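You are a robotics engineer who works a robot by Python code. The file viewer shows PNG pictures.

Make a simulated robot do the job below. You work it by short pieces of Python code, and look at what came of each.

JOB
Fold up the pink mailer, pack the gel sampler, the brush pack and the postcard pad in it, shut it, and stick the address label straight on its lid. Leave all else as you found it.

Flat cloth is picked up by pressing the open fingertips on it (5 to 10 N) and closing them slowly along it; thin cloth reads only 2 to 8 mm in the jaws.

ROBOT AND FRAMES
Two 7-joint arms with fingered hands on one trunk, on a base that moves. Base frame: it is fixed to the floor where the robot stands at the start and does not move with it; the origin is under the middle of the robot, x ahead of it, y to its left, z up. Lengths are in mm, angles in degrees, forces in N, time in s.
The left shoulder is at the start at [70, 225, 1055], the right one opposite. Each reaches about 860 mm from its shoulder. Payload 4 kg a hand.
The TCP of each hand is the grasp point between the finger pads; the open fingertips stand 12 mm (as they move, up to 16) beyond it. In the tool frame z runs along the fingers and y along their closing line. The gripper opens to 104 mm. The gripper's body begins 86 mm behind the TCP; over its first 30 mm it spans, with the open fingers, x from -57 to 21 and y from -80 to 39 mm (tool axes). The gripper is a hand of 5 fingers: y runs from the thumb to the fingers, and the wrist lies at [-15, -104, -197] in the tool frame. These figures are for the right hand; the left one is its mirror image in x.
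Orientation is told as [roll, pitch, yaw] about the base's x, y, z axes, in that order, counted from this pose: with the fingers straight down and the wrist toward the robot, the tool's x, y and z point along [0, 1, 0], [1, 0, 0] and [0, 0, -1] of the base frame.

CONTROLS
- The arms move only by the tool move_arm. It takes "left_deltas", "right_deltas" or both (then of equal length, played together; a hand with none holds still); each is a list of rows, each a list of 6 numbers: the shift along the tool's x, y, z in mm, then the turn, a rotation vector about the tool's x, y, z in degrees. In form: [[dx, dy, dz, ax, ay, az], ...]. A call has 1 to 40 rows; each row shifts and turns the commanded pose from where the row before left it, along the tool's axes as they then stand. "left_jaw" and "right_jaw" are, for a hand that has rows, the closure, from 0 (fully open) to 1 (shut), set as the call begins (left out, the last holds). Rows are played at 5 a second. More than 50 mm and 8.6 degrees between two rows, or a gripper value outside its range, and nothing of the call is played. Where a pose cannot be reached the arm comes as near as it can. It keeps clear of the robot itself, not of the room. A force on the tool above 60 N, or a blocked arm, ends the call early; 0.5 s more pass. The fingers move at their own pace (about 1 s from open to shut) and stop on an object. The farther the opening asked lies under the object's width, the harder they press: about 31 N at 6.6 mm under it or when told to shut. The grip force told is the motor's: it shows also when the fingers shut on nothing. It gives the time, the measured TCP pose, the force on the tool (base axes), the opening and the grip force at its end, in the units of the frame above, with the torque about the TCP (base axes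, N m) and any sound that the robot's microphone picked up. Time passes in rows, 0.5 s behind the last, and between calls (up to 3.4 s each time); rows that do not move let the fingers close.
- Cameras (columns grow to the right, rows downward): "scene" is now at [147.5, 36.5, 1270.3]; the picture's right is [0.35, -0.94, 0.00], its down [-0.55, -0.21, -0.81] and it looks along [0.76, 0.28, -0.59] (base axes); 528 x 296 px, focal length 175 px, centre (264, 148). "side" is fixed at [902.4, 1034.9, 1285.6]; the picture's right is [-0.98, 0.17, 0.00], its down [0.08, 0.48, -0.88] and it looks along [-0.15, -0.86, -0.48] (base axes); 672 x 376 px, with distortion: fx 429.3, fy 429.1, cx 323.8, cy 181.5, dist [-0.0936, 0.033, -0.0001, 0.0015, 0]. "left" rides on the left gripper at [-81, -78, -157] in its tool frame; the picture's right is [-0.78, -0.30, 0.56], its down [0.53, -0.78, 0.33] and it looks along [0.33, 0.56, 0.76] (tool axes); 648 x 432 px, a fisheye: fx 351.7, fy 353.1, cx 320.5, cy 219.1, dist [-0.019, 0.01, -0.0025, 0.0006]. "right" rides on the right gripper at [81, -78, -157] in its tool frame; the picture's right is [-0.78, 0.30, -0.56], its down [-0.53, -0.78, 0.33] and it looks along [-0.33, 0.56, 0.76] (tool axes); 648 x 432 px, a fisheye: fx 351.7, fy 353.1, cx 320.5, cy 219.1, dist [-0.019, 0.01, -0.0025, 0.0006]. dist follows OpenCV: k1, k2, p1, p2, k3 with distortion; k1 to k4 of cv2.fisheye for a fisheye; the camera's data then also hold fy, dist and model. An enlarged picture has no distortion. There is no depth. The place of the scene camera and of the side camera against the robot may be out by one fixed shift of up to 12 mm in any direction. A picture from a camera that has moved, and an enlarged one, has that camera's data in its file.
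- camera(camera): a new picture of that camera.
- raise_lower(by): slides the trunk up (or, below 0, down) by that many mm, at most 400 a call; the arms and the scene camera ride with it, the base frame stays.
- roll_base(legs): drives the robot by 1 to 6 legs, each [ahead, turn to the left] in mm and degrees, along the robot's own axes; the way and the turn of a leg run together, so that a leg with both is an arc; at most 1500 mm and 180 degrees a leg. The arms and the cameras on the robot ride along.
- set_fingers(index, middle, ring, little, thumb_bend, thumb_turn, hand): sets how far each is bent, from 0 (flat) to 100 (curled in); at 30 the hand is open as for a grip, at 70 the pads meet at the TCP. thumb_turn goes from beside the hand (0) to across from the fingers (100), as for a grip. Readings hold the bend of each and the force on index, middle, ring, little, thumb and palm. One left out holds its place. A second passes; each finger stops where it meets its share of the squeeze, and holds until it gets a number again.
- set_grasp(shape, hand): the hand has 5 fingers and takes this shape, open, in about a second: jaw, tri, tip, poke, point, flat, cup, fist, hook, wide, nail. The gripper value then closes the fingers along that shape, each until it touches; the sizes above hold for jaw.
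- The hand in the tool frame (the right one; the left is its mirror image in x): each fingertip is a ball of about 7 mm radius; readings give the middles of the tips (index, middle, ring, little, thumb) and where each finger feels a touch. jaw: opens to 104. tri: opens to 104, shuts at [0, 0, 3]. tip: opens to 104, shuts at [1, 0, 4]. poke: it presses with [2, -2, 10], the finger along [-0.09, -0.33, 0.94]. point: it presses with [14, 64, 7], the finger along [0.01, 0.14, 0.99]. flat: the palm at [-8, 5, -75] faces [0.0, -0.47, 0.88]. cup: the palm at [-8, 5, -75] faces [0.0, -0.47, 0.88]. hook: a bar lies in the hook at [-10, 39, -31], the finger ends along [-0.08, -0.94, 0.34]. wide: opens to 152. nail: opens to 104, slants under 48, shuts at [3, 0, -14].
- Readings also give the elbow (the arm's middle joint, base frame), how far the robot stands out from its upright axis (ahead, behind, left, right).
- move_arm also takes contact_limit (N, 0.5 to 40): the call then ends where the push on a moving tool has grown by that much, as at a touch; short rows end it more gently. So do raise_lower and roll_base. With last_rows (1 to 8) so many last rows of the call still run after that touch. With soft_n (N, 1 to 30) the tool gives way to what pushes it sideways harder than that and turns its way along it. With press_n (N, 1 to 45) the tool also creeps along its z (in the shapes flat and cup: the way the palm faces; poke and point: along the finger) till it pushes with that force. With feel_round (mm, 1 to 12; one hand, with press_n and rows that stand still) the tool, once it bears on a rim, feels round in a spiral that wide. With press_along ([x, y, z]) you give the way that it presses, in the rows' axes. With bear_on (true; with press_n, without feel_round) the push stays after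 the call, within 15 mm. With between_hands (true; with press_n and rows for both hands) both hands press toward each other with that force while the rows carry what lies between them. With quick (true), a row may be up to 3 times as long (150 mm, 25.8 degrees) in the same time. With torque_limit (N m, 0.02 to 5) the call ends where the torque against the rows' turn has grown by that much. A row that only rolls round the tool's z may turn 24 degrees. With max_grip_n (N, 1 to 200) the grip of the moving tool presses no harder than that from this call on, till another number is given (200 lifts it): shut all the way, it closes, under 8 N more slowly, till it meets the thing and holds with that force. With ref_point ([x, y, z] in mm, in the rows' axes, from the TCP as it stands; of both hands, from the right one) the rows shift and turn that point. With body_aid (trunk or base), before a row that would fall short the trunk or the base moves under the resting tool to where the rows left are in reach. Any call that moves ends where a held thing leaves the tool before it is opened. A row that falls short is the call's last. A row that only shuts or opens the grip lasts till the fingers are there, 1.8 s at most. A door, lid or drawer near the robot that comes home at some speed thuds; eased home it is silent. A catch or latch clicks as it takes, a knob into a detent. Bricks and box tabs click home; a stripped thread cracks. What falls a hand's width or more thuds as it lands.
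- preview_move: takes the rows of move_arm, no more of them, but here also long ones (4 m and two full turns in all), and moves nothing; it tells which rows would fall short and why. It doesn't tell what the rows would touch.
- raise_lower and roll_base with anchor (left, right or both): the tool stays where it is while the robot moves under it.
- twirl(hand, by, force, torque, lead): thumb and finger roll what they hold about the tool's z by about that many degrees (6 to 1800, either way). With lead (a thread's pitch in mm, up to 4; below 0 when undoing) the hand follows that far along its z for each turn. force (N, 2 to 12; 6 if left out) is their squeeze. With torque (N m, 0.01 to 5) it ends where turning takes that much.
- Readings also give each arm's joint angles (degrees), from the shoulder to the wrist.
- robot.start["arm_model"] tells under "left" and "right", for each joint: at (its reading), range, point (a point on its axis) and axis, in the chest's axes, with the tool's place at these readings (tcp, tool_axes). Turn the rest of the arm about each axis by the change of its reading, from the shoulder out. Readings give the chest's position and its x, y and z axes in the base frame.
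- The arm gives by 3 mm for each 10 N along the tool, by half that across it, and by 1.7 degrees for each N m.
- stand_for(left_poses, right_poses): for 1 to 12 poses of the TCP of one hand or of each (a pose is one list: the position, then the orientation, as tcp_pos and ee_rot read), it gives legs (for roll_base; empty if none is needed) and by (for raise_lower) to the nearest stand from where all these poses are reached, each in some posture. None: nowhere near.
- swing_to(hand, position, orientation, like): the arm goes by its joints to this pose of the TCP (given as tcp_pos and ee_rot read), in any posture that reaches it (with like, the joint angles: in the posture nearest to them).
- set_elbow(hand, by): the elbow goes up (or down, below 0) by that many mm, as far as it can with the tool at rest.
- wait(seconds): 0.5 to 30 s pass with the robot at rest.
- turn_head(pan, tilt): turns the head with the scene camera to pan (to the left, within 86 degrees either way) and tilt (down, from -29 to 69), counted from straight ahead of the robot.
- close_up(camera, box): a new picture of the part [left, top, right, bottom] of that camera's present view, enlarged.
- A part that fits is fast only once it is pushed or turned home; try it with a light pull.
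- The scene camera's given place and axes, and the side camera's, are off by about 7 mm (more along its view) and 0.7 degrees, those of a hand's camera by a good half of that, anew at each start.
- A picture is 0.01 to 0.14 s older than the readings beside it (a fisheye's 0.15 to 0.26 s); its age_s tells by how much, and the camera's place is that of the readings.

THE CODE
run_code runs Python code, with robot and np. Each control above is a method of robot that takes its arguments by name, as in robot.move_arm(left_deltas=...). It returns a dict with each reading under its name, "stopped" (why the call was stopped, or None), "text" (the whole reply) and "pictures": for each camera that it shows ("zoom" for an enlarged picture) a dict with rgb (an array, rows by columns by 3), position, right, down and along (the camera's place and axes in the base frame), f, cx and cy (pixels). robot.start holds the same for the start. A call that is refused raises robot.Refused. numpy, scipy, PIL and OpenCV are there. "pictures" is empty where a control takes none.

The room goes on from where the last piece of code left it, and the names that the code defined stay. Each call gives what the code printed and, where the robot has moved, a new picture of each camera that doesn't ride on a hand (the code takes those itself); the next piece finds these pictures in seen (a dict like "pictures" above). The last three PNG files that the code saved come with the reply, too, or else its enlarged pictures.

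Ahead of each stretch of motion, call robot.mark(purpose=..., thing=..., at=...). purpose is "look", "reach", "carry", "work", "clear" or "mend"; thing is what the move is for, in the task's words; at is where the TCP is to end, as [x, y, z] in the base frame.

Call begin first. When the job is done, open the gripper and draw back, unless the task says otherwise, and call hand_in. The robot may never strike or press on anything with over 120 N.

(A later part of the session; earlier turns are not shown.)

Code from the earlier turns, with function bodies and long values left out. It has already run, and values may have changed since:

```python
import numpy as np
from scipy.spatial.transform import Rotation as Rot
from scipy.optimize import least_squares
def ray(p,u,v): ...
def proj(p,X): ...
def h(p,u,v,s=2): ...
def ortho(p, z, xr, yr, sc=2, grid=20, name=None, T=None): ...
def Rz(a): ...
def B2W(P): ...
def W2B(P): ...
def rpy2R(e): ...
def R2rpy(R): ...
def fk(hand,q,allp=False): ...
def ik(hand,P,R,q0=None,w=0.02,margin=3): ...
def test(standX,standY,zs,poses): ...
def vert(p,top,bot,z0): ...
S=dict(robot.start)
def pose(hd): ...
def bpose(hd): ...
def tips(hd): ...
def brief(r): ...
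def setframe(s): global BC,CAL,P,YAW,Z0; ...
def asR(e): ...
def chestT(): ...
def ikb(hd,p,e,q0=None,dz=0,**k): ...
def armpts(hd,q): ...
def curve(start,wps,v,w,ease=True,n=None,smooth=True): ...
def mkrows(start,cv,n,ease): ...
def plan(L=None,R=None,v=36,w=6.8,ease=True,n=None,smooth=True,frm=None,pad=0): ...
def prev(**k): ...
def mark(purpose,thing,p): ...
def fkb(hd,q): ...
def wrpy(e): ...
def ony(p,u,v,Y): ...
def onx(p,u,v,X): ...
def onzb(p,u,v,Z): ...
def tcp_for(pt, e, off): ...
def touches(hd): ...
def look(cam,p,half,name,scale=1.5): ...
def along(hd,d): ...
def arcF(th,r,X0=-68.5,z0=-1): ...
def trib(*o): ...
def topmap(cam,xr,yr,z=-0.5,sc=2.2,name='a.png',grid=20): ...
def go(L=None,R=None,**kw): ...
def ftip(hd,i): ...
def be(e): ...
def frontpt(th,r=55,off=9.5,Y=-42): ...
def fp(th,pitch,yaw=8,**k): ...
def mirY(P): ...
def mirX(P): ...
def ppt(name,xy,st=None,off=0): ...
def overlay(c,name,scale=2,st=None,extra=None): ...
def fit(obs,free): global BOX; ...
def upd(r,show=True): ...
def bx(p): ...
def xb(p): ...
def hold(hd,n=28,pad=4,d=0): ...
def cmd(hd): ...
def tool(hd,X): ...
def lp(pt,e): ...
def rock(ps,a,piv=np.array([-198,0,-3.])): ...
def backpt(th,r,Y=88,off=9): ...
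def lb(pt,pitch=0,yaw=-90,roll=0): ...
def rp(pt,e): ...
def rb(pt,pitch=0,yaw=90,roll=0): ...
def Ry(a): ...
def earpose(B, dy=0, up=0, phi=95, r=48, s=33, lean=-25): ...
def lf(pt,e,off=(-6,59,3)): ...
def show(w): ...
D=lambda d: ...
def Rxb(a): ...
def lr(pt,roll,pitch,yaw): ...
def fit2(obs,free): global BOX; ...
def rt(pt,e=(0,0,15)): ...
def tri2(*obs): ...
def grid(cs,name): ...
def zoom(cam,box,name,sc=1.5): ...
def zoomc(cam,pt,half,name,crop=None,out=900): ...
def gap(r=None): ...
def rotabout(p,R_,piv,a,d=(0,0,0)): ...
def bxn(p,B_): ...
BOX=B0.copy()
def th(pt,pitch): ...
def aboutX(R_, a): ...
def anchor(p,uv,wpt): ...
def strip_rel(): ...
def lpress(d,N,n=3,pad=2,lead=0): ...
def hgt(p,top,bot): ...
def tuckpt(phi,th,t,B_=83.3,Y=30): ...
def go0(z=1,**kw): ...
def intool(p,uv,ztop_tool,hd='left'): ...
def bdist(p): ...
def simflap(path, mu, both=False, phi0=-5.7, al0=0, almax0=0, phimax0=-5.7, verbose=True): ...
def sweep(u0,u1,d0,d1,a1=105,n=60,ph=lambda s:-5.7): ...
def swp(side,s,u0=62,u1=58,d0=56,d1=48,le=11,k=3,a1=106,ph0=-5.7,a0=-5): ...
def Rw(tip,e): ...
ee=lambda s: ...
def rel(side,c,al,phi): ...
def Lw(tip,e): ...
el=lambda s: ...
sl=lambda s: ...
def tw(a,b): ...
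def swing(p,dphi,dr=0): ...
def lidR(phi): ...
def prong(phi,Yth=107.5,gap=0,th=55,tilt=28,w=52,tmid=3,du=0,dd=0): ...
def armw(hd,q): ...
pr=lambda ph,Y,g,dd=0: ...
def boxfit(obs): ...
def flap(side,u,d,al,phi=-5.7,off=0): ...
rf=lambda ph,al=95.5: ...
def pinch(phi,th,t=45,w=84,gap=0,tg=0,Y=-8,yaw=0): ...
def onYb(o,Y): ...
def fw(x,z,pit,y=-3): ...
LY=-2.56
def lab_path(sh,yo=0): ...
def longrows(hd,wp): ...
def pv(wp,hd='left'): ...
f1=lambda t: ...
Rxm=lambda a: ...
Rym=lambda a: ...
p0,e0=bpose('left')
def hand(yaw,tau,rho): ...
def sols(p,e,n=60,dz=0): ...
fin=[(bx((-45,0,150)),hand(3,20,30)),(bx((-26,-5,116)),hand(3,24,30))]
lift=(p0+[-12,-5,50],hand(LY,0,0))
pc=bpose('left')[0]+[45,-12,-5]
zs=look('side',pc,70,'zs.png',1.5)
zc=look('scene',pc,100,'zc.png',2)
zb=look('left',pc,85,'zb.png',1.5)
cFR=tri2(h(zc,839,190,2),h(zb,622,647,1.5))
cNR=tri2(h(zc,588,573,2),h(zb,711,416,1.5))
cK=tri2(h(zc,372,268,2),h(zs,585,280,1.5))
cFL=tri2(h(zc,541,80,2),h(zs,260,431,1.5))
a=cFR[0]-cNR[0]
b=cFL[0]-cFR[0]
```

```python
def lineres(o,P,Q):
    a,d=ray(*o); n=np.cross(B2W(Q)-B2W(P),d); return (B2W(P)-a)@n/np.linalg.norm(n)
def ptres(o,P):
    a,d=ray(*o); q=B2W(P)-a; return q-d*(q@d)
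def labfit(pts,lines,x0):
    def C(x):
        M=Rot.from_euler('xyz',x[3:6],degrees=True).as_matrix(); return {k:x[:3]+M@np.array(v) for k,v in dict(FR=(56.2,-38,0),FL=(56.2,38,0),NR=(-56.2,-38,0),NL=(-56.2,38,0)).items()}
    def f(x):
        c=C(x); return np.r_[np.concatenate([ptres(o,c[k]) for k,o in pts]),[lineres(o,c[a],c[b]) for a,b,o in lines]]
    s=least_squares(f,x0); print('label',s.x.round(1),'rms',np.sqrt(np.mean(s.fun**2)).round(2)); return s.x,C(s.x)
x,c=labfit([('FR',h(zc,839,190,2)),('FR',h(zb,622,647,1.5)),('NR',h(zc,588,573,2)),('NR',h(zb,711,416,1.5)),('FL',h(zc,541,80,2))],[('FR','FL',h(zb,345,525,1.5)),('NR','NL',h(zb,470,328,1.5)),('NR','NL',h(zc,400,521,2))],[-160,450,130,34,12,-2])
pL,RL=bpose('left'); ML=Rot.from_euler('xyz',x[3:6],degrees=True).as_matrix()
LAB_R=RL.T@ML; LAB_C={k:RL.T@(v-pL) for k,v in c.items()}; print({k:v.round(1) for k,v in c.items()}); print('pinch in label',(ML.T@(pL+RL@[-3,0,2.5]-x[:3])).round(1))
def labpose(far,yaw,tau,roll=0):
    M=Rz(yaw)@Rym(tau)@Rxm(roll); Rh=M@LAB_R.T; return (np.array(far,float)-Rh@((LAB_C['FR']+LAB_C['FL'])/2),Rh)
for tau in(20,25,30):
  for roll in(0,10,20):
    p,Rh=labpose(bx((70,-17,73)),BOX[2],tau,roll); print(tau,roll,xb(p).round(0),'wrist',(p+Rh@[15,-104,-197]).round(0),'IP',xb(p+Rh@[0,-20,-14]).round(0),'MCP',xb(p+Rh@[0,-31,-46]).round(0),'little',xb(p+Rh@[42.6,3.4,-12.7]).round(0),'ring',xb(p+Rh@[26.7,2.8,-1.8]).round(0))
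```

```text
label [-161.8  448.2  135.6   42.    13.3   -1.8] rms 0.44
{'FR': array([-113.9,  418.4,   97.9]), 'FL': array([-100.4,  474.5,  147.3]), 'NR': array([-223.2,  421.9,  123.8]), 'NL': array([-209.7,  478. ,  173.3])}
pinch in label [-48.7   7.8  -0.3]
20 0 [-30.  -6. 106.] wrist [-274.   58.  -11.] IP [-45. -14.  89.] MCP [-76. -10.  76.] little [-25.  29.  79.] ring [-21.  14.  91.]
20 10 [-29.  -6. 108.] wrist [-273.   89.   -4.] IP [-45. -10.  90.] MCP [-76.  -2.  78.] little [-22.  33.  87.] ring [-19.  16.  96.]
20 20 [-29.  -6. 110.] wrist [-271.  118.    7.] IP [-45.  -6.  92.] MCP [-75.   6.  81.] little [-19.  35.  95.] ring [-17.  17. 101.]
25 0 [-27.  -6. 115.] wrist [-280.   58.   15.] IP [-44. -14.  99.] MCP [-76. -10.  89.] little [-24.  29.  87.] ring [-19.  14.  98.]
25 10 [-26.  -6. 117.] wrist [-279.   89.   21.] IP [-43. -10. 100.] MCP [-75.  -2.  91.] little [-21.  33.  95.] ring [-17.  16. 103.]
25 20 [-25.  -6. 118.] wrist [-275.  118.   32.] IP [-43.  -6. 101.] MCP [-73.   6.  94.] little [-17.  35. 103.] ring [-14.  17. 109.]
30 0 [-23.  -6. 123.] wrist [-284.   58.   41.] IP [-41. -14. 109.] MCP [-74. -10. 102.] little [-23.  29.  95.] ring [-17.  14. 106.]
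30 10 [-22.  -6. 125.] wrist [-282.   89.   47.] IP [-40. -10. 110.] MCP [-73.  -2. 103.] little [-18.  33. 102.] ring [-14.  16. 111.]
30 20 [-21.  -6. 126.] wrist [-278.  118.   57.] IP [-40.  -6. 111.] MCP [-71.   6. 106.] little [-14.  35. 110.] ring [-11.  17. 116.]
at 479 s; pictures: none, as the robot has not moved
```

```python
def chk(wp):
    d=plan(L=wp,v=40,w=7.5); n=len(d['left_deltas'])
    return n,robot.preview_move(left_deltas=d['left_deltas'][:40])['text'].split('\n')[0][:140]
for roll in(4,12):
  for tm,rm,ym in[(35,42,0),(40,42,0),(35,48,0),(30,50,8),(42,36,-6),(45,42,-8)]:
    mids=[labpose((-85,300,112),ym*.6,13+(tm-13)*.6,42+(rm-42)*.6),labpose((-45,140,118),ym,tm,rm)]
    fin=[labpose(bx((62,-10,98)),3,30,roll+6),labpose(bx((70,-17,73)),3,29,roll)]
    print(roll,(tm,rm,ym),chk(mids+fin))
```

```text
4 (35, 42, 0) (14, "left hand would fall short: row 10, 11, 12, 13, 14 (row 10: the arm would meet the robot's body; short by 8.0 mm and 2.0 degrees; another po")
4 (40, 42, 0) (15, 'every row is in reach')
4 (35, 48, 0) (15, "left hand would fall short: row 11, 13, 14, 15 (row 11: the arm would meet the robot's body; short by 14.0 mm and 5.0 degrees; another postu")
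4 (30, 50, 8) (16, "left hand would fall short: row 11, 13, 14, 15, 16 (row 11: the arm would meet the robot's body; short by 7.0 mm and 2.0 degrees; another po")
4 (42, 36, -6) (14, 'every row is in reach')
4 (45, 42, -8) (16, 'every row is in reach')
12 (35, 42, 0) (13, "left hand would fall short: row 10, 12, 13 (row 10: the arm would meet the robot's body; short by 14.0 mm and 3.0 degrees; another posture o")
12 (40, 42, 0) (13, 'every row is in reach')
12 (35, 48, 0) (14, "left hand would fall short: row 11, 13, 14 (row 11: the arm would meet the robot's body; short by 18.0 mm and 6.0 degrees; another posture o")
12 (30, 50, 8) (14, "left hand would fall short: row 11, 13, 14 (row 11: the arm would meet the robot's body; short by 23.0 mm and 7.0 degrees; another posture o")
12 (42, 36, -6) (13, 'every row is in reach')
12 (45, 42, -8) (14, 'every row is in reach')
at 479 s; pictures: scene, side
```

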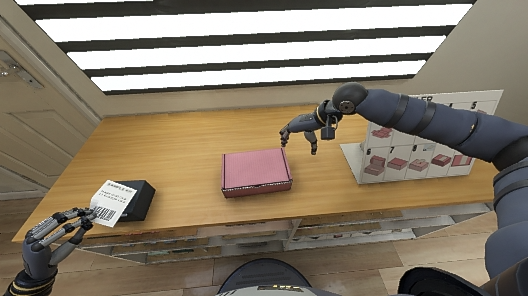

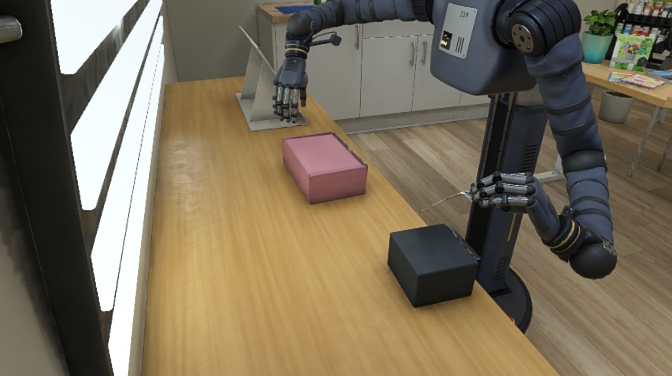

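```python
tm,rm,ym=43,38,-6
wp=[labpose((-85,300,116),ym*.6,13+(tm-13)*.6,42+(rm-42)*.6),labpose((-45,140,122),ym,tm,rm),labpose(bx((64,-14,98)),3,29,3)]
d=plan(L=wp,n=18); t=robot.preview_move(**d)['text'].split('\n')[0]; print(t)
if t.startswith('every'):
    mark('carry','address label',labpose(bx((70,-17,73)),3,29,2)[0])
    r=robot.move_arm(**d); upd(r)
    r=robot.set_grasp(shape='point',hand='right'); upd(r)
    print(np.round(S['left_fingertips'],1).tolist(),W2B(S['left_elbow']).round(0),xb(tips('right')[0]).round(1))
    zs=look('side',bx((10,-5,95)),110,'zs.png',1.5)
    zc=look('scene',bx((10,-5,95)),110,'zc.png',2)
    z3=look('right',bx((20,-15,95)),120,'z3.png',1.5)
```

```text
every row is in reach
t 483.0 stopped: None {}
  L [-82.8  59.4 149.6] [-89.6 -47.5  69.5] F [ 0.  -0.5  0.2] w 0.0 ff [4.4, 1.9, 0.0, 0.0, 7.8, 0.1] q [-12   5 -48 105  54  57 -27]
  R [-24.6 -82.6 129.8] [-0.1  4.9 58. ] F [-0.7 -0.3  0.9] w 83.6 ff [0.0, 0.0, 0.0, 0.0, 0.1, 0.1] q [ 72  54 -79 114  79 -59   0]
t 484.6 stopped: None {}
  L [-82.8  59.7 149.5] [-89.6 -47.5  69.7] F [-1.4  0.5  0.2] w 0.0 ff [4.2, 2.0, 0.0, 0.0, 7.7, 0.0] q [-12   5 -48 105  54  58 -27]
  R [-24.8 -82.6 129.9] [-0.1  4.9 58. ] F [-1.6 -0.3  0.4] w 0.0 ff [0.0, 0.1, 0.0, 0.0, 0.0, 0.1] q [ 72  54 -79 114  79 -59   0]
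[[-7.6, 1.8, 4.0], [11.0, 3.8, 1.9], [26.7, 2.8, -1.8], [43.6, 2.1, -12.7], [-1.1, -4.0, 1.8]] [-495.  304.   65.] [ 49.3 -83.4 126.3]
zs.png (378, 672, 3) 1802.7
zc.png (296, 528, 3) 781.6
z3.png (648, 648, 3) 513.2
at 485 s; pictures: scene, side, zs.png, zc.png, z3.png
```

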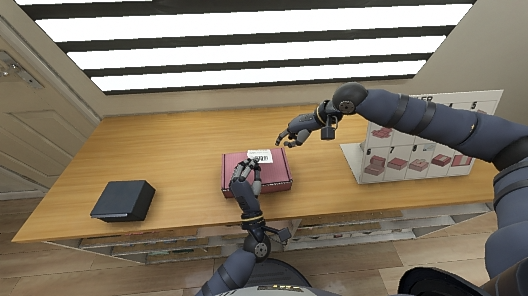

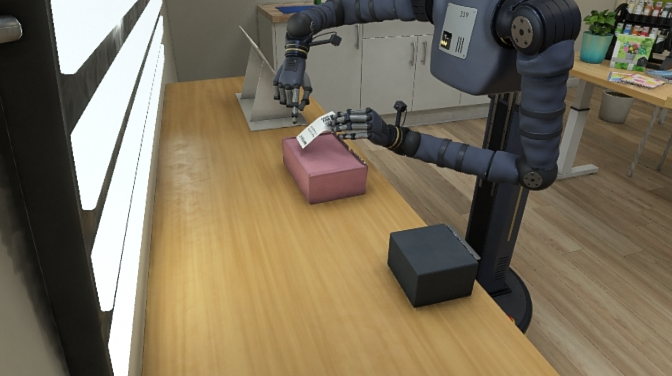

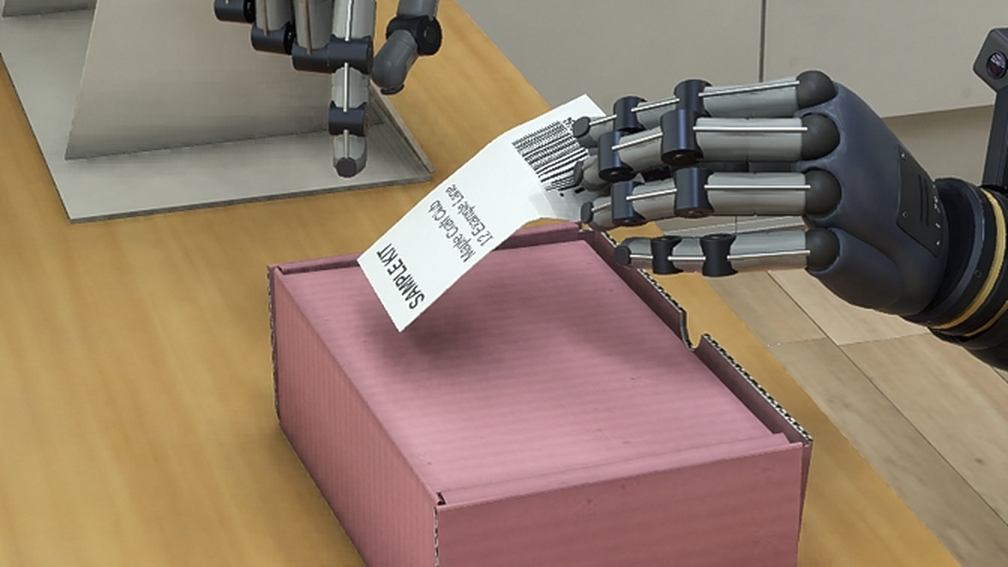

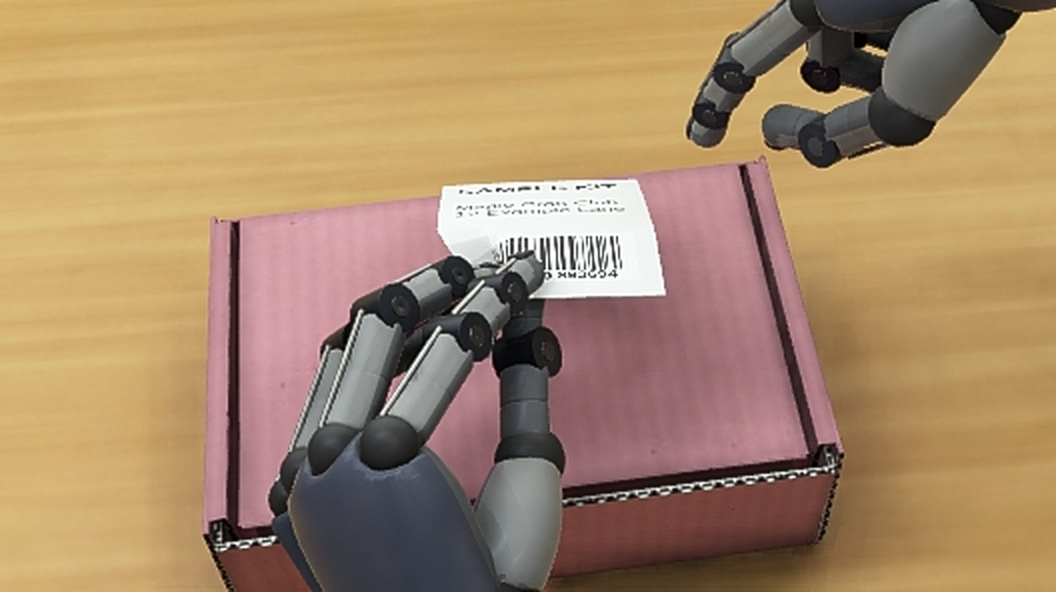

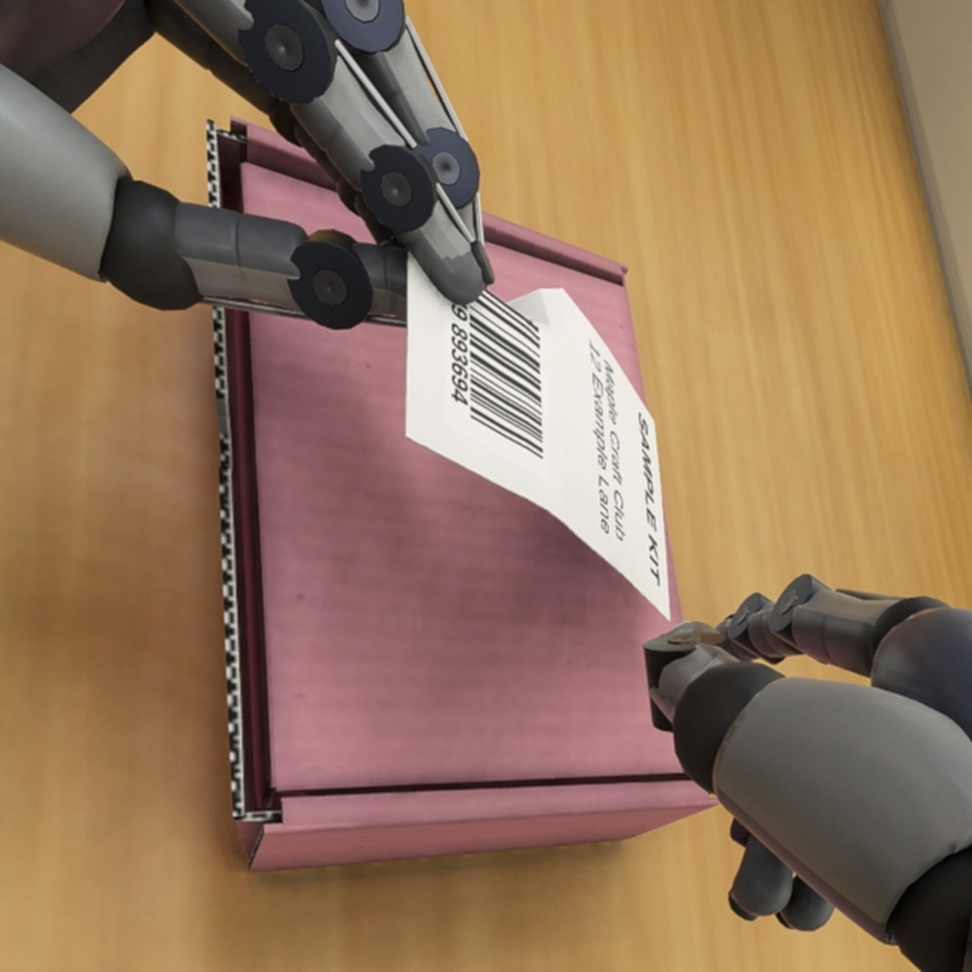

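```python
def t3(*o): p,res=tri2(*o); return xb(p),res
LC={'FR':t3(h(zs,357,261,1.5),h(zc,638,179,2),h(z3,669,620,1.5)),'FL':t3(h(zs,399,332,1.5),h(zc,443,186,2),h(z3,653,419,1.5)),'NR':t3(h(zs,585,94,1.5),h(zc,665,295,2),h(z3,406,436,1.5)),'KR':t3(h(zs,497,137,1.5),h(z3,549,513,1.5)),'KL':t3(h(zs,536,218,1.5),h(zc,439,236,2),h(z3,560,289,1.5))}
for k,v in LC.items(): print(k,v[0].round(1),v[1])
print('near edge pt',t3(h(zc,540,298,2),h(z3,407,300,1.5)))
LD={'frontL':t3(h(zc,240,528,2),h(z3,241,163,1.5)),'frontR':t3(h(zc,806,457,2),h(z3,271,790,1.5)),'rearL':t3(h(zc,238,222,2),h(z3,623,283,1.5)),'rearR':t3(h(zc,739,165,2),h(zs,279,275,1.5))}
for k,v in LD.items(): print(k,v[0].round(1),v[1])
ang=lambda a,b:np.degrees(np.arctan2(-(a-b)[0],(a-b)[1]))
print('far edge yaw',ang(LC['FL'][0],LC['FR'][0]),'lid front',ang(LD['frontL'][0],LD['frontR'][0]),'lid rear',ang(LD['rearL'][0],LD['rearR'][0]))
print('TCP',xb(bpose('left')[0]).round(1),xb(tips('left')).round(1))
```

```text
FR [ 56.4 -52.9  93.8] [0.9, 3.1, 2.4]
FL [62.3 22.7 95.9] [0.6, 2.7, 2.3]
NR [-38.5 -47.  153.2] [0.7, 2.9, 2.4]
KR [ -4.1 -50.6 137.9] [0.9, 0.9]
KL [  9.7  24.3 134.5] [2.1, 2.5, 1.8]
near edge pt (array([-32.43,  -7.67, 148.53]), [4.3, 4.3])
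frontL [-57.7 104.3  68.2] [2.3, 2.3]
frontR [-58.9 -98.4  71.8] [2.1, 2.1]
rearL [ 74.7 105.6  73.1] [1.8, 1.8]
rearR [ 77.7 -98.9  72. ] [1.0, 1.0]
far edge yaw -4.401359283331703 lid front -0.3385669077014293 lid rear 0.8343711965387168
TCP [-28.4  -1.3 149.5] [[-26.4  -6.9 156. ]
 [-22.5   7.8 144.9]
 [-21.7  19.3 133.6]
 [-27.1  34.6 121.7]
 [-28.1  -5.2 147.3]]
at 485 s; pictures: none, as the robot has not moved
```

```python
pL,RL=bpose('left'); far=bx((LC['FR'][0]+LC['FL'][0])/2)
dR=Rz(4.3); tgt=bx((64,-15,76.5)); p1=tgt+dR@(pL-far); R1=dR@RL
eT=(0,5,62)
r=go(L=[(p1,R1)],R=[Rw((56,-55,112),eT)],n=4)
print(np.round(S['left_fingertips'],1).tolist())
zs=look('side',bx((20,-5,85)),100,'zs.png',1.5)
zc=look('scene',bx((15,-5,85)),105,'zc.png',2)
z3=look('right',bx((20,-15,85)),110,'z3.png',1.5)
```

```text
t 485.9 stopped: None {}
  L [-77.9  52.5 128.8] [-89.6 -47.5  74. ] F [-0.8  0.3 -0.2] w 0.0 ff [4.3, 1.8, 0.1, 0.0, 7.6, 0.1] q [-12   1 -48  98  52  63 -26]
  R [ -9.5 -57.2 117.6] [ 0.   5.1 65.2] F [-0.3  1.  -0.2] w 0.0 ff [0.0, 0.0, 0.0, 0.0, 0.1, 0.0] q [ 72  48 -79 107  83 -59  -9]
  >> ["left joints allow a turn about the tool's z of: [290.0, -30.0]", "right joints allow a turn about the tool's z of: [180.0, -170.0]"]
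[[-7.6, 1.8, 4.0], [11.0, 3.8, 1.9], [26.7, 2.8, -1.8], [43.6, 2.1, -12.7], [-1.1, -4.0, 1.8]]
zs.png (378, 672, 3) 1986.6
zc.png (296, 528, 3) 833.2
z3.png (648, 648, 3) 528.6
at 486 s; pictures: scene, side, zs.png, zc.png, z3.png
```

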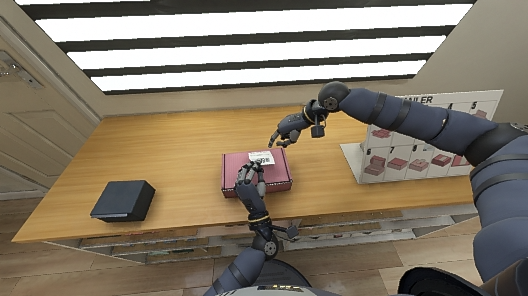

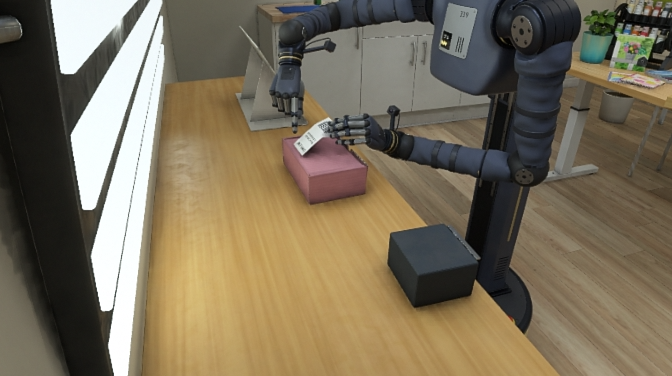

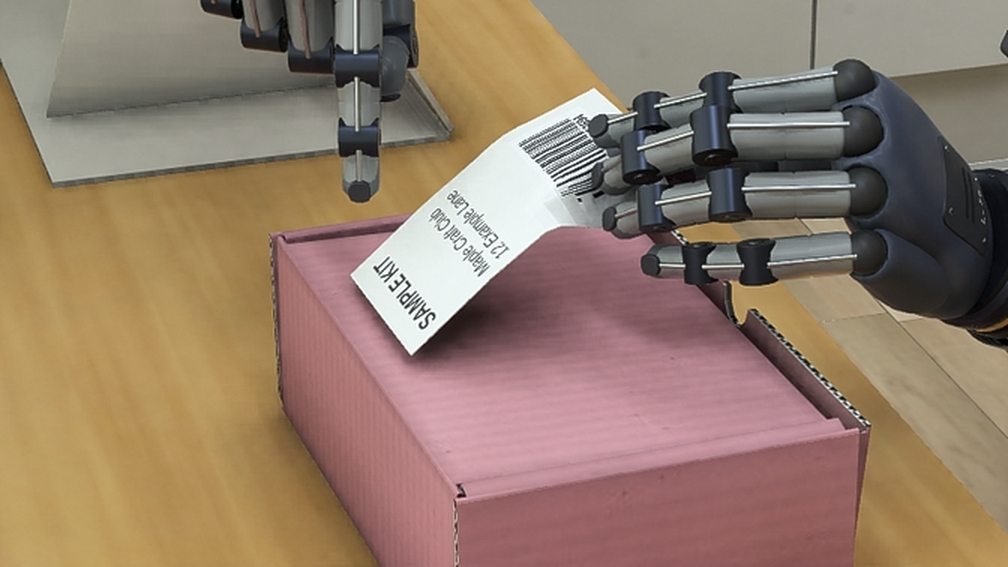

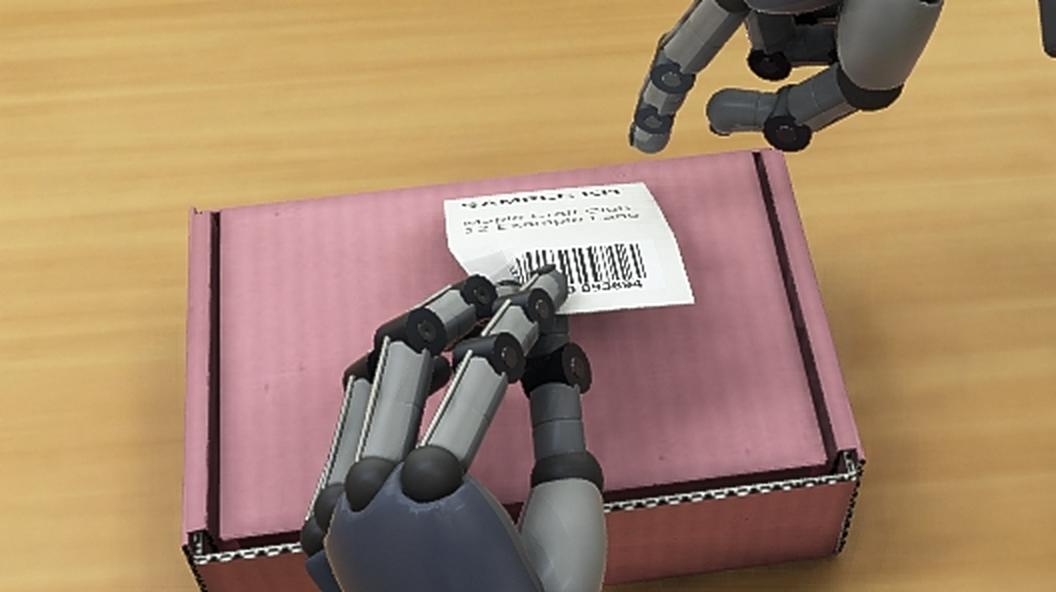

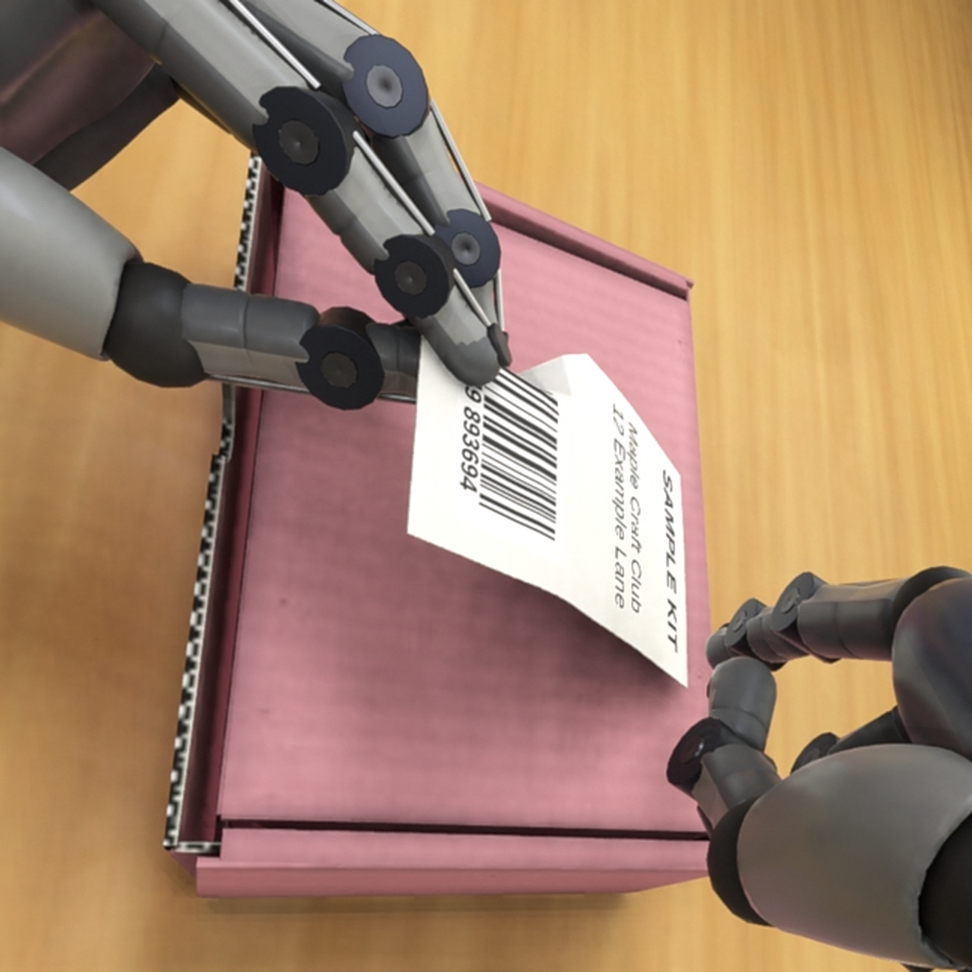

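```python
LC={'FR':t3(h(zs,351,275,1.5),h(zc,644,183,2),h(z3,686,686,1.5)),'FL':t3(h(zs,411,356,1.5),h(zc,445,201,2),h(z3,680,476,1.5)),'NR':t3(h(zs,594,88,1.5),h(zc,694,303,2),h(z3,408,533,1.5))}
for k,v in LC.items(): print(k,v[0].round(1),v[1])
print('far edge yaw',ang(LC['FL'][0],LC['FR'][0]),'long',np.degrees(np.arctan2(*(LC['FR'][0]-LC['NR'][0])[[1,0]])))
on=lambda o,z=72.8:xb(onzb(*o,z))
for nm,pic,s,lab,rear in[('scene',zc,2,[(445,201),(644,183)],[(222,210),(753,152)]),('right',z3,1.5,[(680,476),(686,686)],[(689,300),(711,640)])]:
    a=[on(h(pic,*uv,s)) for uv in lab]; b=[on(h(pic,*uv,s)) for uv in rear]; print(nm,np.round(a,1).tolist(),np.round(b,1).tolist(),round(ang(*a),1),round(ang(*b),1))
print('TCP',xb(bpose('left')[0]).round(1),xb(tips('left')).round(1),'R',xb(tips('right')[0]).round(1),t3(h(zs,360,184,1.5),h(zc,650,136,2),h(z3,724,650,1.5)))
```

```text
FR [ 64.  -53.4  76.6] [1.3, 1.9, 0.7]
FL [64.7 22.  78.1] [1.5, 2.1, 0.6]
NR [-31.  -54.3 135.5] [1.1, 1.9, 0.9]
far edge yaw -0.5377521500260513 long 0.5373723492981942
scene [[70.9, 20.9, 72.8], [69.0, -55.1, 72.8]] [[78.4, 104.8, 72.8], [78.2, -99.2, 72.8]] -1.5 -0.1
right [[67.3, 26.4, 72.8], [65.5, -51.6, 72.8]] [[75.3, 106.1, 72.8], [76.1, -33.8, 72.8]] -1.3 0.3
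TCP [-23.9  -8.6 128.8] [[-21.5 -14.1 135.3]
 [-18.7   0.9 124.2]
 [-18.7  12.4 112.9]
 [-25.3  27.3 101. ]
 [-23.3 -12.5 126.6]] R [ 56.9 -60.8 111.8] (array([ 58.12, -54.66, 110.48]), [0.6, 2.3, 1.9])
at 486 s; pictures: none, as the robot has not moved
```

```python
pL,RL=bpose('left'); dR=Rz(0.5)
mark('work','address label',Rw((52,-19,80),eT)[0])
r=go(L=[(pL+D([0,-0.5,-5]),dR@RL),(pL+D([-3,-0.5,-13]),dR@RL)],R=[Rw((54,-35,106),eT),Rw((52,-19,93),eT)],n=4)
zc=look('scene',bx((15,-5,85)),105,'zc.png',2)
zs=look('side',bx((20,-5,85)),100,'zs.png',1.5)
z3=look('right',bx((20,-15,85)),110,'z3.png',1.5)
```

```text
t 487.2 stopped: None {}
  L [-83.   52.1 116.4] [-89.6 -47.5  74.3] F [-0.1  0.9  0.5] w 0.0 ff [4.2, 1.8, 0.1, 0.0, 7.8, 0.0] q [-12   1 -49  95  51  65 -24]
  R [-15.4 -17.8  98. ] [ 0.   5.1 65.1] F [-0.1  0.4  0.4] w 0.0 ff [0.0, 0.0, 0.1, 0.1, 0.1, 0.0] q [ 70  43 -81 106  77 -58  -3]
  >> ["left joints allow a turn about the tool's z of: [290.0, -30.0]", "right joints allow a turn about the tool's z of: [160.0, -170.0]"]
zc.png (296, 528, 3) 834.5
zs.png (378, 672, 3) 1986.6
z3.png (648, 648, 3) 454.5
at 487 s; pictures: scene, side, zc.png, zs.png, z3.png
```

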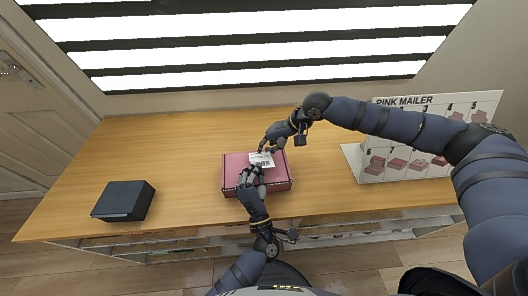

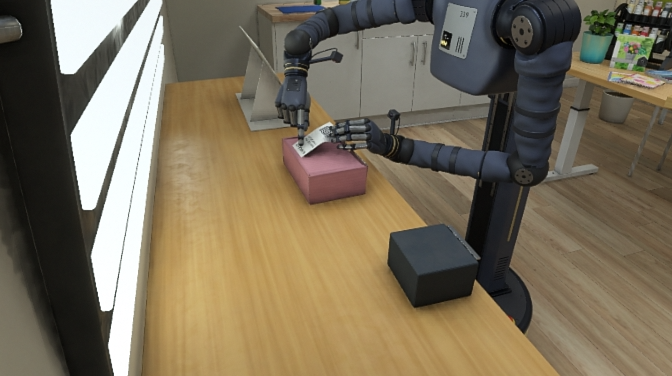

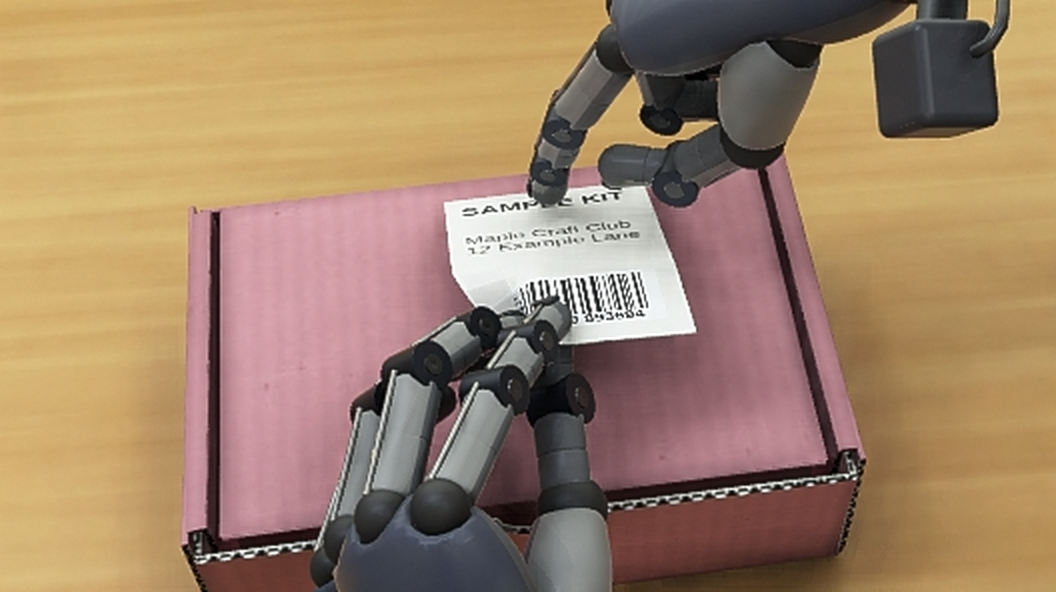

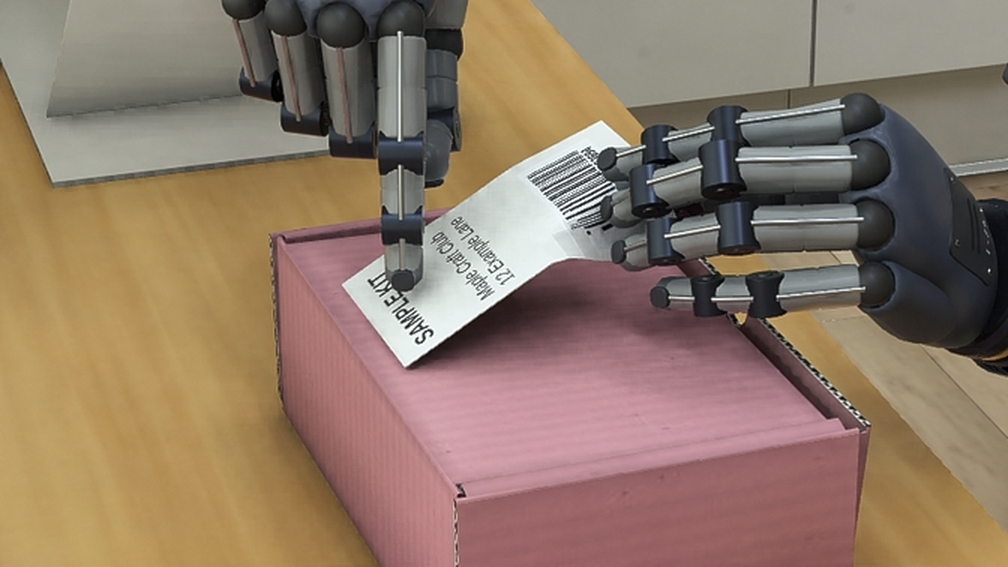

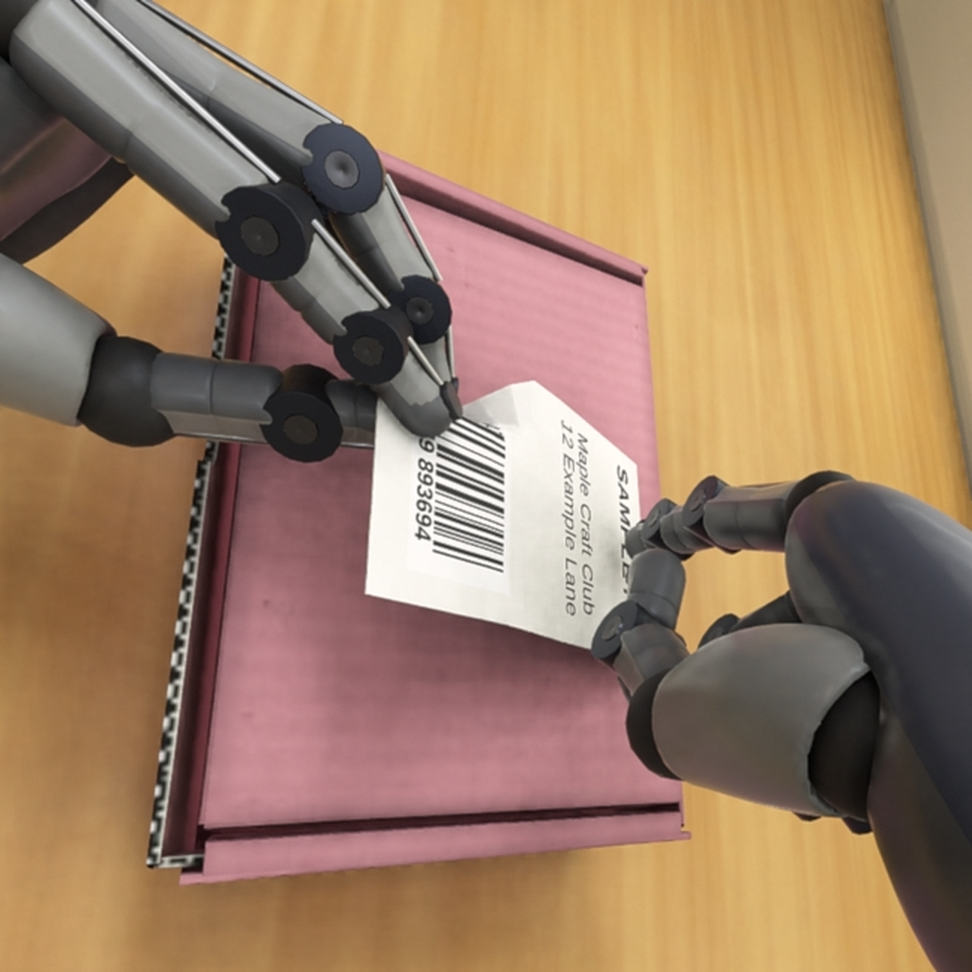

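```python
FLp=t3(h(zs,406,368,1.5),h(zc,444,202,2),h(z3,636,464,1.5)); print('FL',FLp[0].round(1),FLp[1])
zz=FLp[0][2]
a=[on(h(zs,406,368,1.5),73),on(h(zs,341,285,1.5),73)]; b=[on(h(zs,457,484,1.5),73),on(h(zs,280,243,1.5),73)]; print('side',np.round(a,1).tolist(),np.round(b,1).tolist(),round(ang(*a),1),round(ang(*b),1))
a=[on(h(zc,444,202,2)),on(h(zc,598,186,2))]; print('scene',np.round(a,1).tolist(),round(ang(*a),1))
print('NR',t3(h(zs,601,120,1.5),h(zc,696,333,2),h(z3,366,594,1.5)))
print('R tip',xb(tips('right')[0]).round(1),t3(h(zs,404,274,1.5),h(zc,549,188,2),h(z3,640,537,1.5)))
```

```text
FL [65.5 22.5 73.4] [0.7, 3.5, 3.4]
side [[65.9, 23.1, 73.0], [67.7, -51.3, 73.0]] [[75.7, 109.7, 73.0], [78.5, -96.2, 73.0]] 1.3 0.8
scene [[70.2, 21.4, 72.8], [69.7, -37.4, 72.8]] -0.5
NR (array([-35.08, -54.42, 122.8 ]), [1.1, 2.5, 2.5])
R tip [ 53.2 -21.1  92.2] (array([ 53.44, -15.78,  90.91]), [1.0, 3.5, 3.6])
at 487 s; pictures: none, as the robot has not moved
```

```python
p,Rr=bpose('right')
r=go(R=[(p+[0,0,-9.5],Rr)],n=2)
r=hold('right',6,pad=3,d=1)
print(xb(tips('right')[0]).round(1),np.round(S['left_fingertips'],1).tolist())
zc=look('scene',bx((15,-5,85)),105,'zc.png',2)
zs=look('side',bx((20,-5,85)),100,'zs.png',1.5)
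z3=look('right',bx((20,-15,85)),110,'z3.png',1.5)
```

```text
t 488.1 stopped: None {}
  L [-82.9  52.2 116.6] [-89.6 -47.5  74.3] F [ 0.3  1.6 -0.2] w 0.0 ff [5.9, 2.1, 0.0, 0.1, 7.5, 0.0] q [-12   1 -48  95  51  65 -24]
  R [-13.1 -17.3  87.5] [-0.   5.  65.2] F [-0.2  0.3  0.1] w 0.0 ff [0.1, 0.0, 0.0, 0.0, 0.1, 0.0] q [ 69  42 -81 106  76 -57  -4]
  >> ["right joints allow a turn about the tool's z of: [160.0, -170.0]"]
t 489.4 stopped: None {}
  L [-82.7  52.  116.2] [-89.5 -47.4  74.3] F [ 1.3  0.3 -2.4] w 0.0 ff [5.5, 1.3, 0.1, 0.0, 8.2, 0.0] q [-12   1 -48  95  51  65 -24]
  R [-11.2 -17.8  84.3] [ 0.   4.3 65.1] F [-1.  -1.7  5.9] w 0.0 ff [5.9, 0.0, 0.1, 0.1, 0.0, 0.1] q [ 68  43 -81 106  76 -56  -4]
  >> ["right joints allow a turn about the tool's z of: [160.0, -170.0]"]
[ 56.1 -20.5  79.3] [[-5.1, 2.4, 4.7], [11.7, 3.3, 2.3], [26.7, 2.8, -1.8], [43.6, 2.1, -12.7], [0.0, -5.7, 1.2]]
zc.png (296, 528, 3) 834.5
zs.png (378, 672, 3) 1986.6
z3.png (648, 648, 3) 421.9
at 489 s; pictures: scene, side, zc.png, zs.png, z3.png
```

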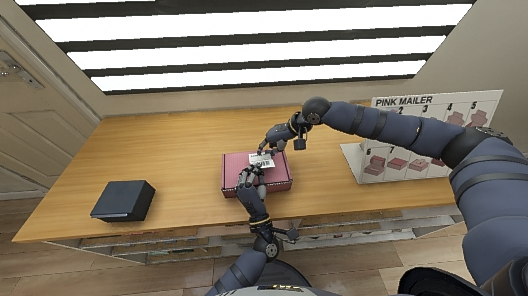

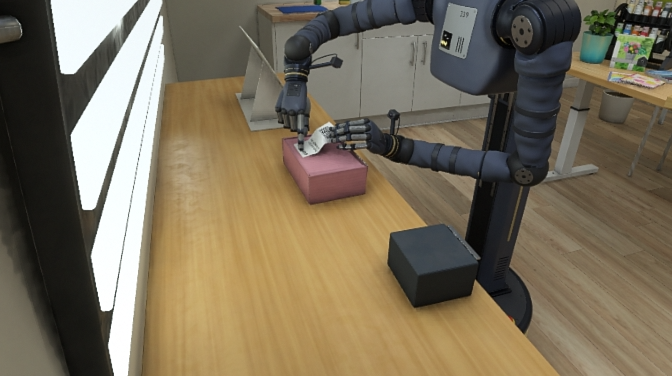

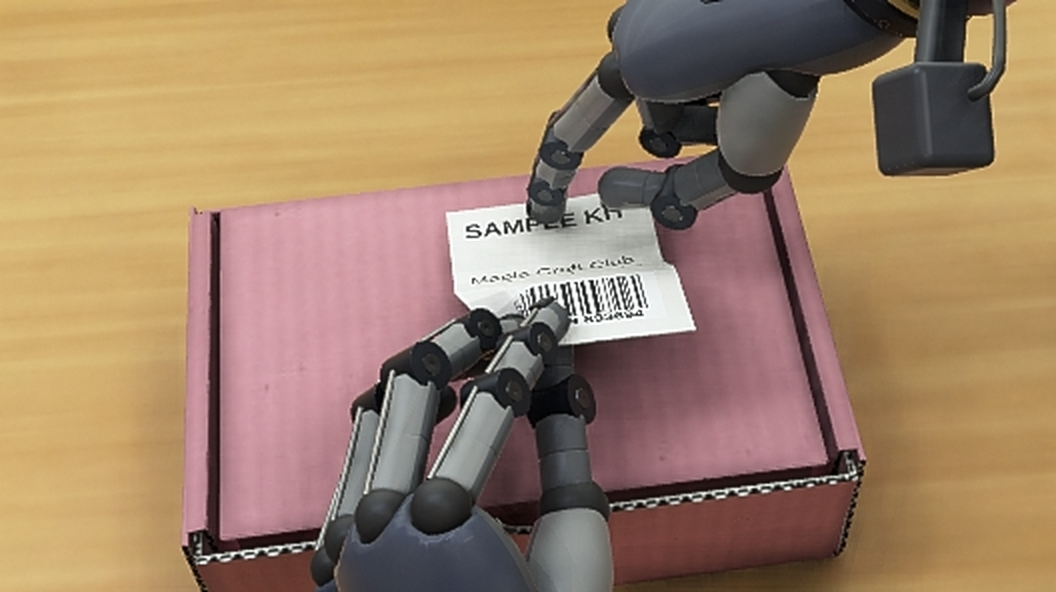

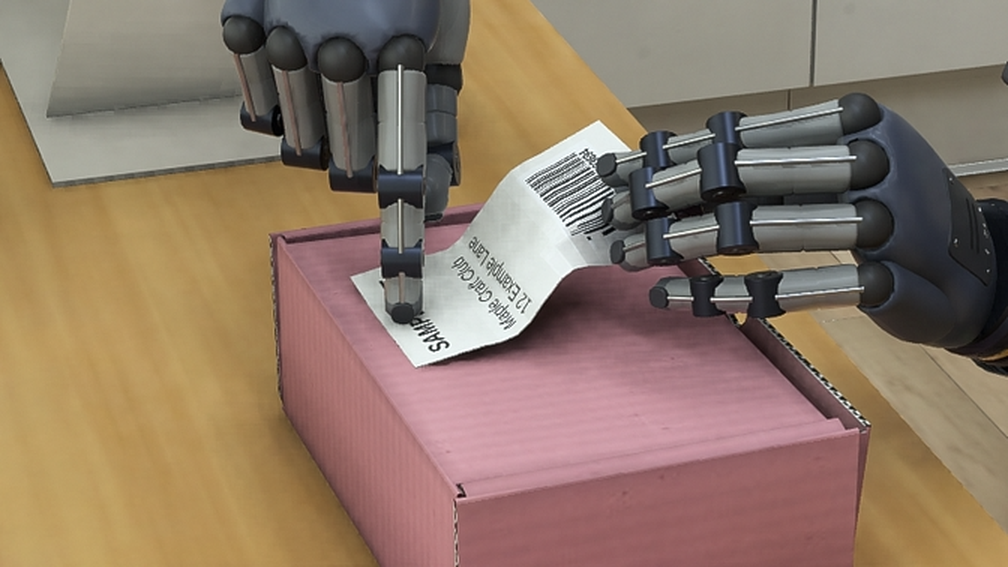

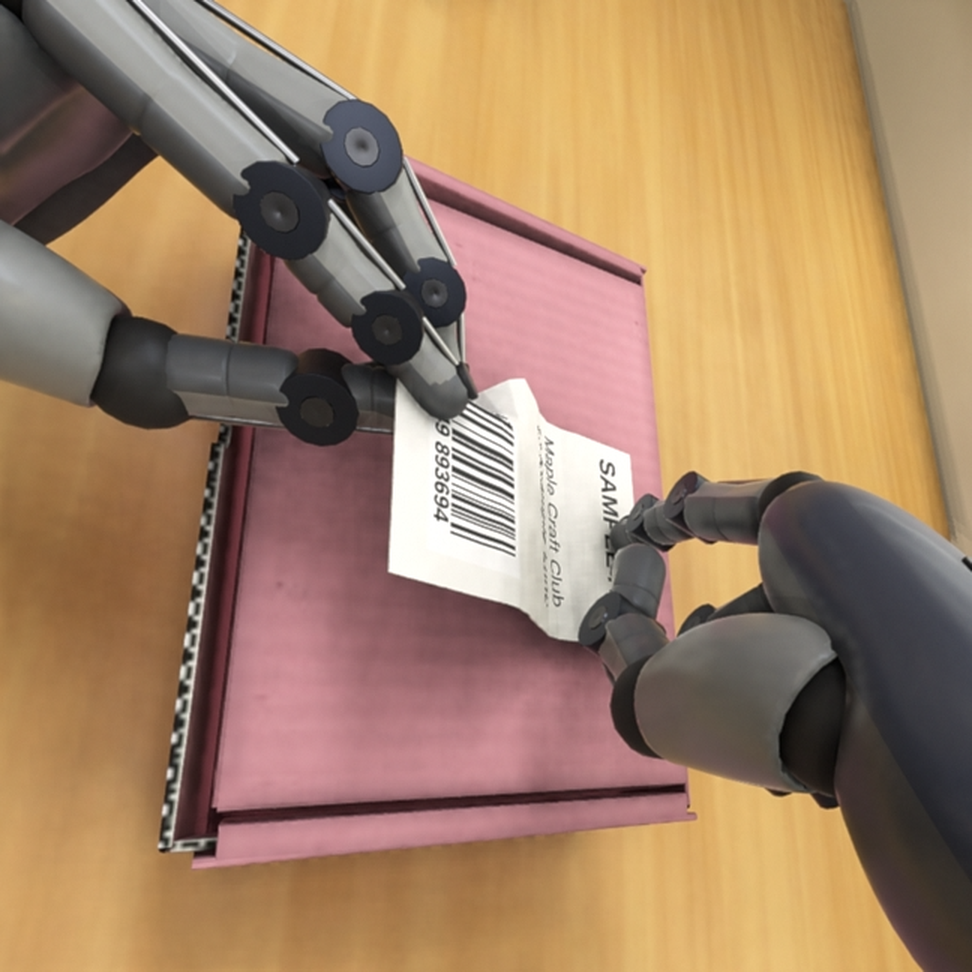

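```python
a=[on(h(zs,415,367,1.5),73),on(h(zs,349,278,1.5),73)]; print('side',np.round(a,1).tolist(),round(ang(*a),1),'(lid 0.8)')
a=[on(h(zc,446,213,2)),on(h(zc,598,195,2))]; print('scene',np.round(a,1).tolist(),round(ang(*a),1),'(lid -0.1)')
pL,RL=bpose('left')
wp=[(pL+D([-14,2,1]),RL),(pL+D([-58,12,10]),RL)]
print(chk(wp))
```

```text
side [[62.8, 23.4, 73.0], [63.2, -56.3, 73.0]] 0.3 (lid 0.8)
scene [[65.3, 21.2, 72.8], [65.8, -36.7, 72.8]] 0.5 (lid -0.1)
(2, 'every row is in reach')
at 489 s; pictures: scene, side
```

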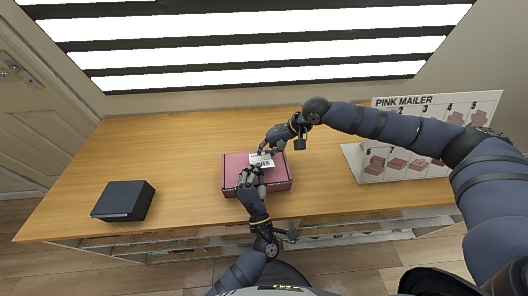

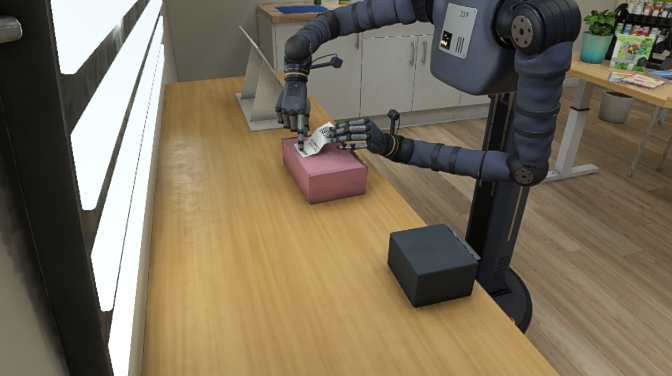

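```python
mark('clear','address label',wp[-1][0])
r=go0(z=2,L=wp,n=6,left_jaw=0.82)
zc=look('scene',bx((10,-5,80)),105,'zc.png',2)
zs=look('side',bx((10,-5,80)),100,'zs.png',1.5)
z3=look('right',bx((10,-15,80)),110,'z3.png',1.5)
```

```text
t 493.0 stopped: None {}
  L [-139.1   62.2  125.8] [-89.7 -47.5  74.5] F [0.1 0.4 0.6] w 20.3 ff [0.0, 0.1, 0.0, 0.0, 0.3, 0.0] q [-19   5 -52 102  48  68 -26]
  R [-12.4 -16.8  82.6] [ 0.2  4.3 65.4] F [-2.8  0.2  5.2] w 96.2 ff [5.4, 0.0, 0.1, 0.0, 0.0, 0.0] q [ 68  43 -81 106  76 -56  -4]
zc.png (296, 528, 3) 837.2
zs.png (378, 672, 3) 1998.5
z3.png (648, 648, 3) 412.0
at 493 s; pictures: scene, side, zc.png, zs.png, z3.png
```

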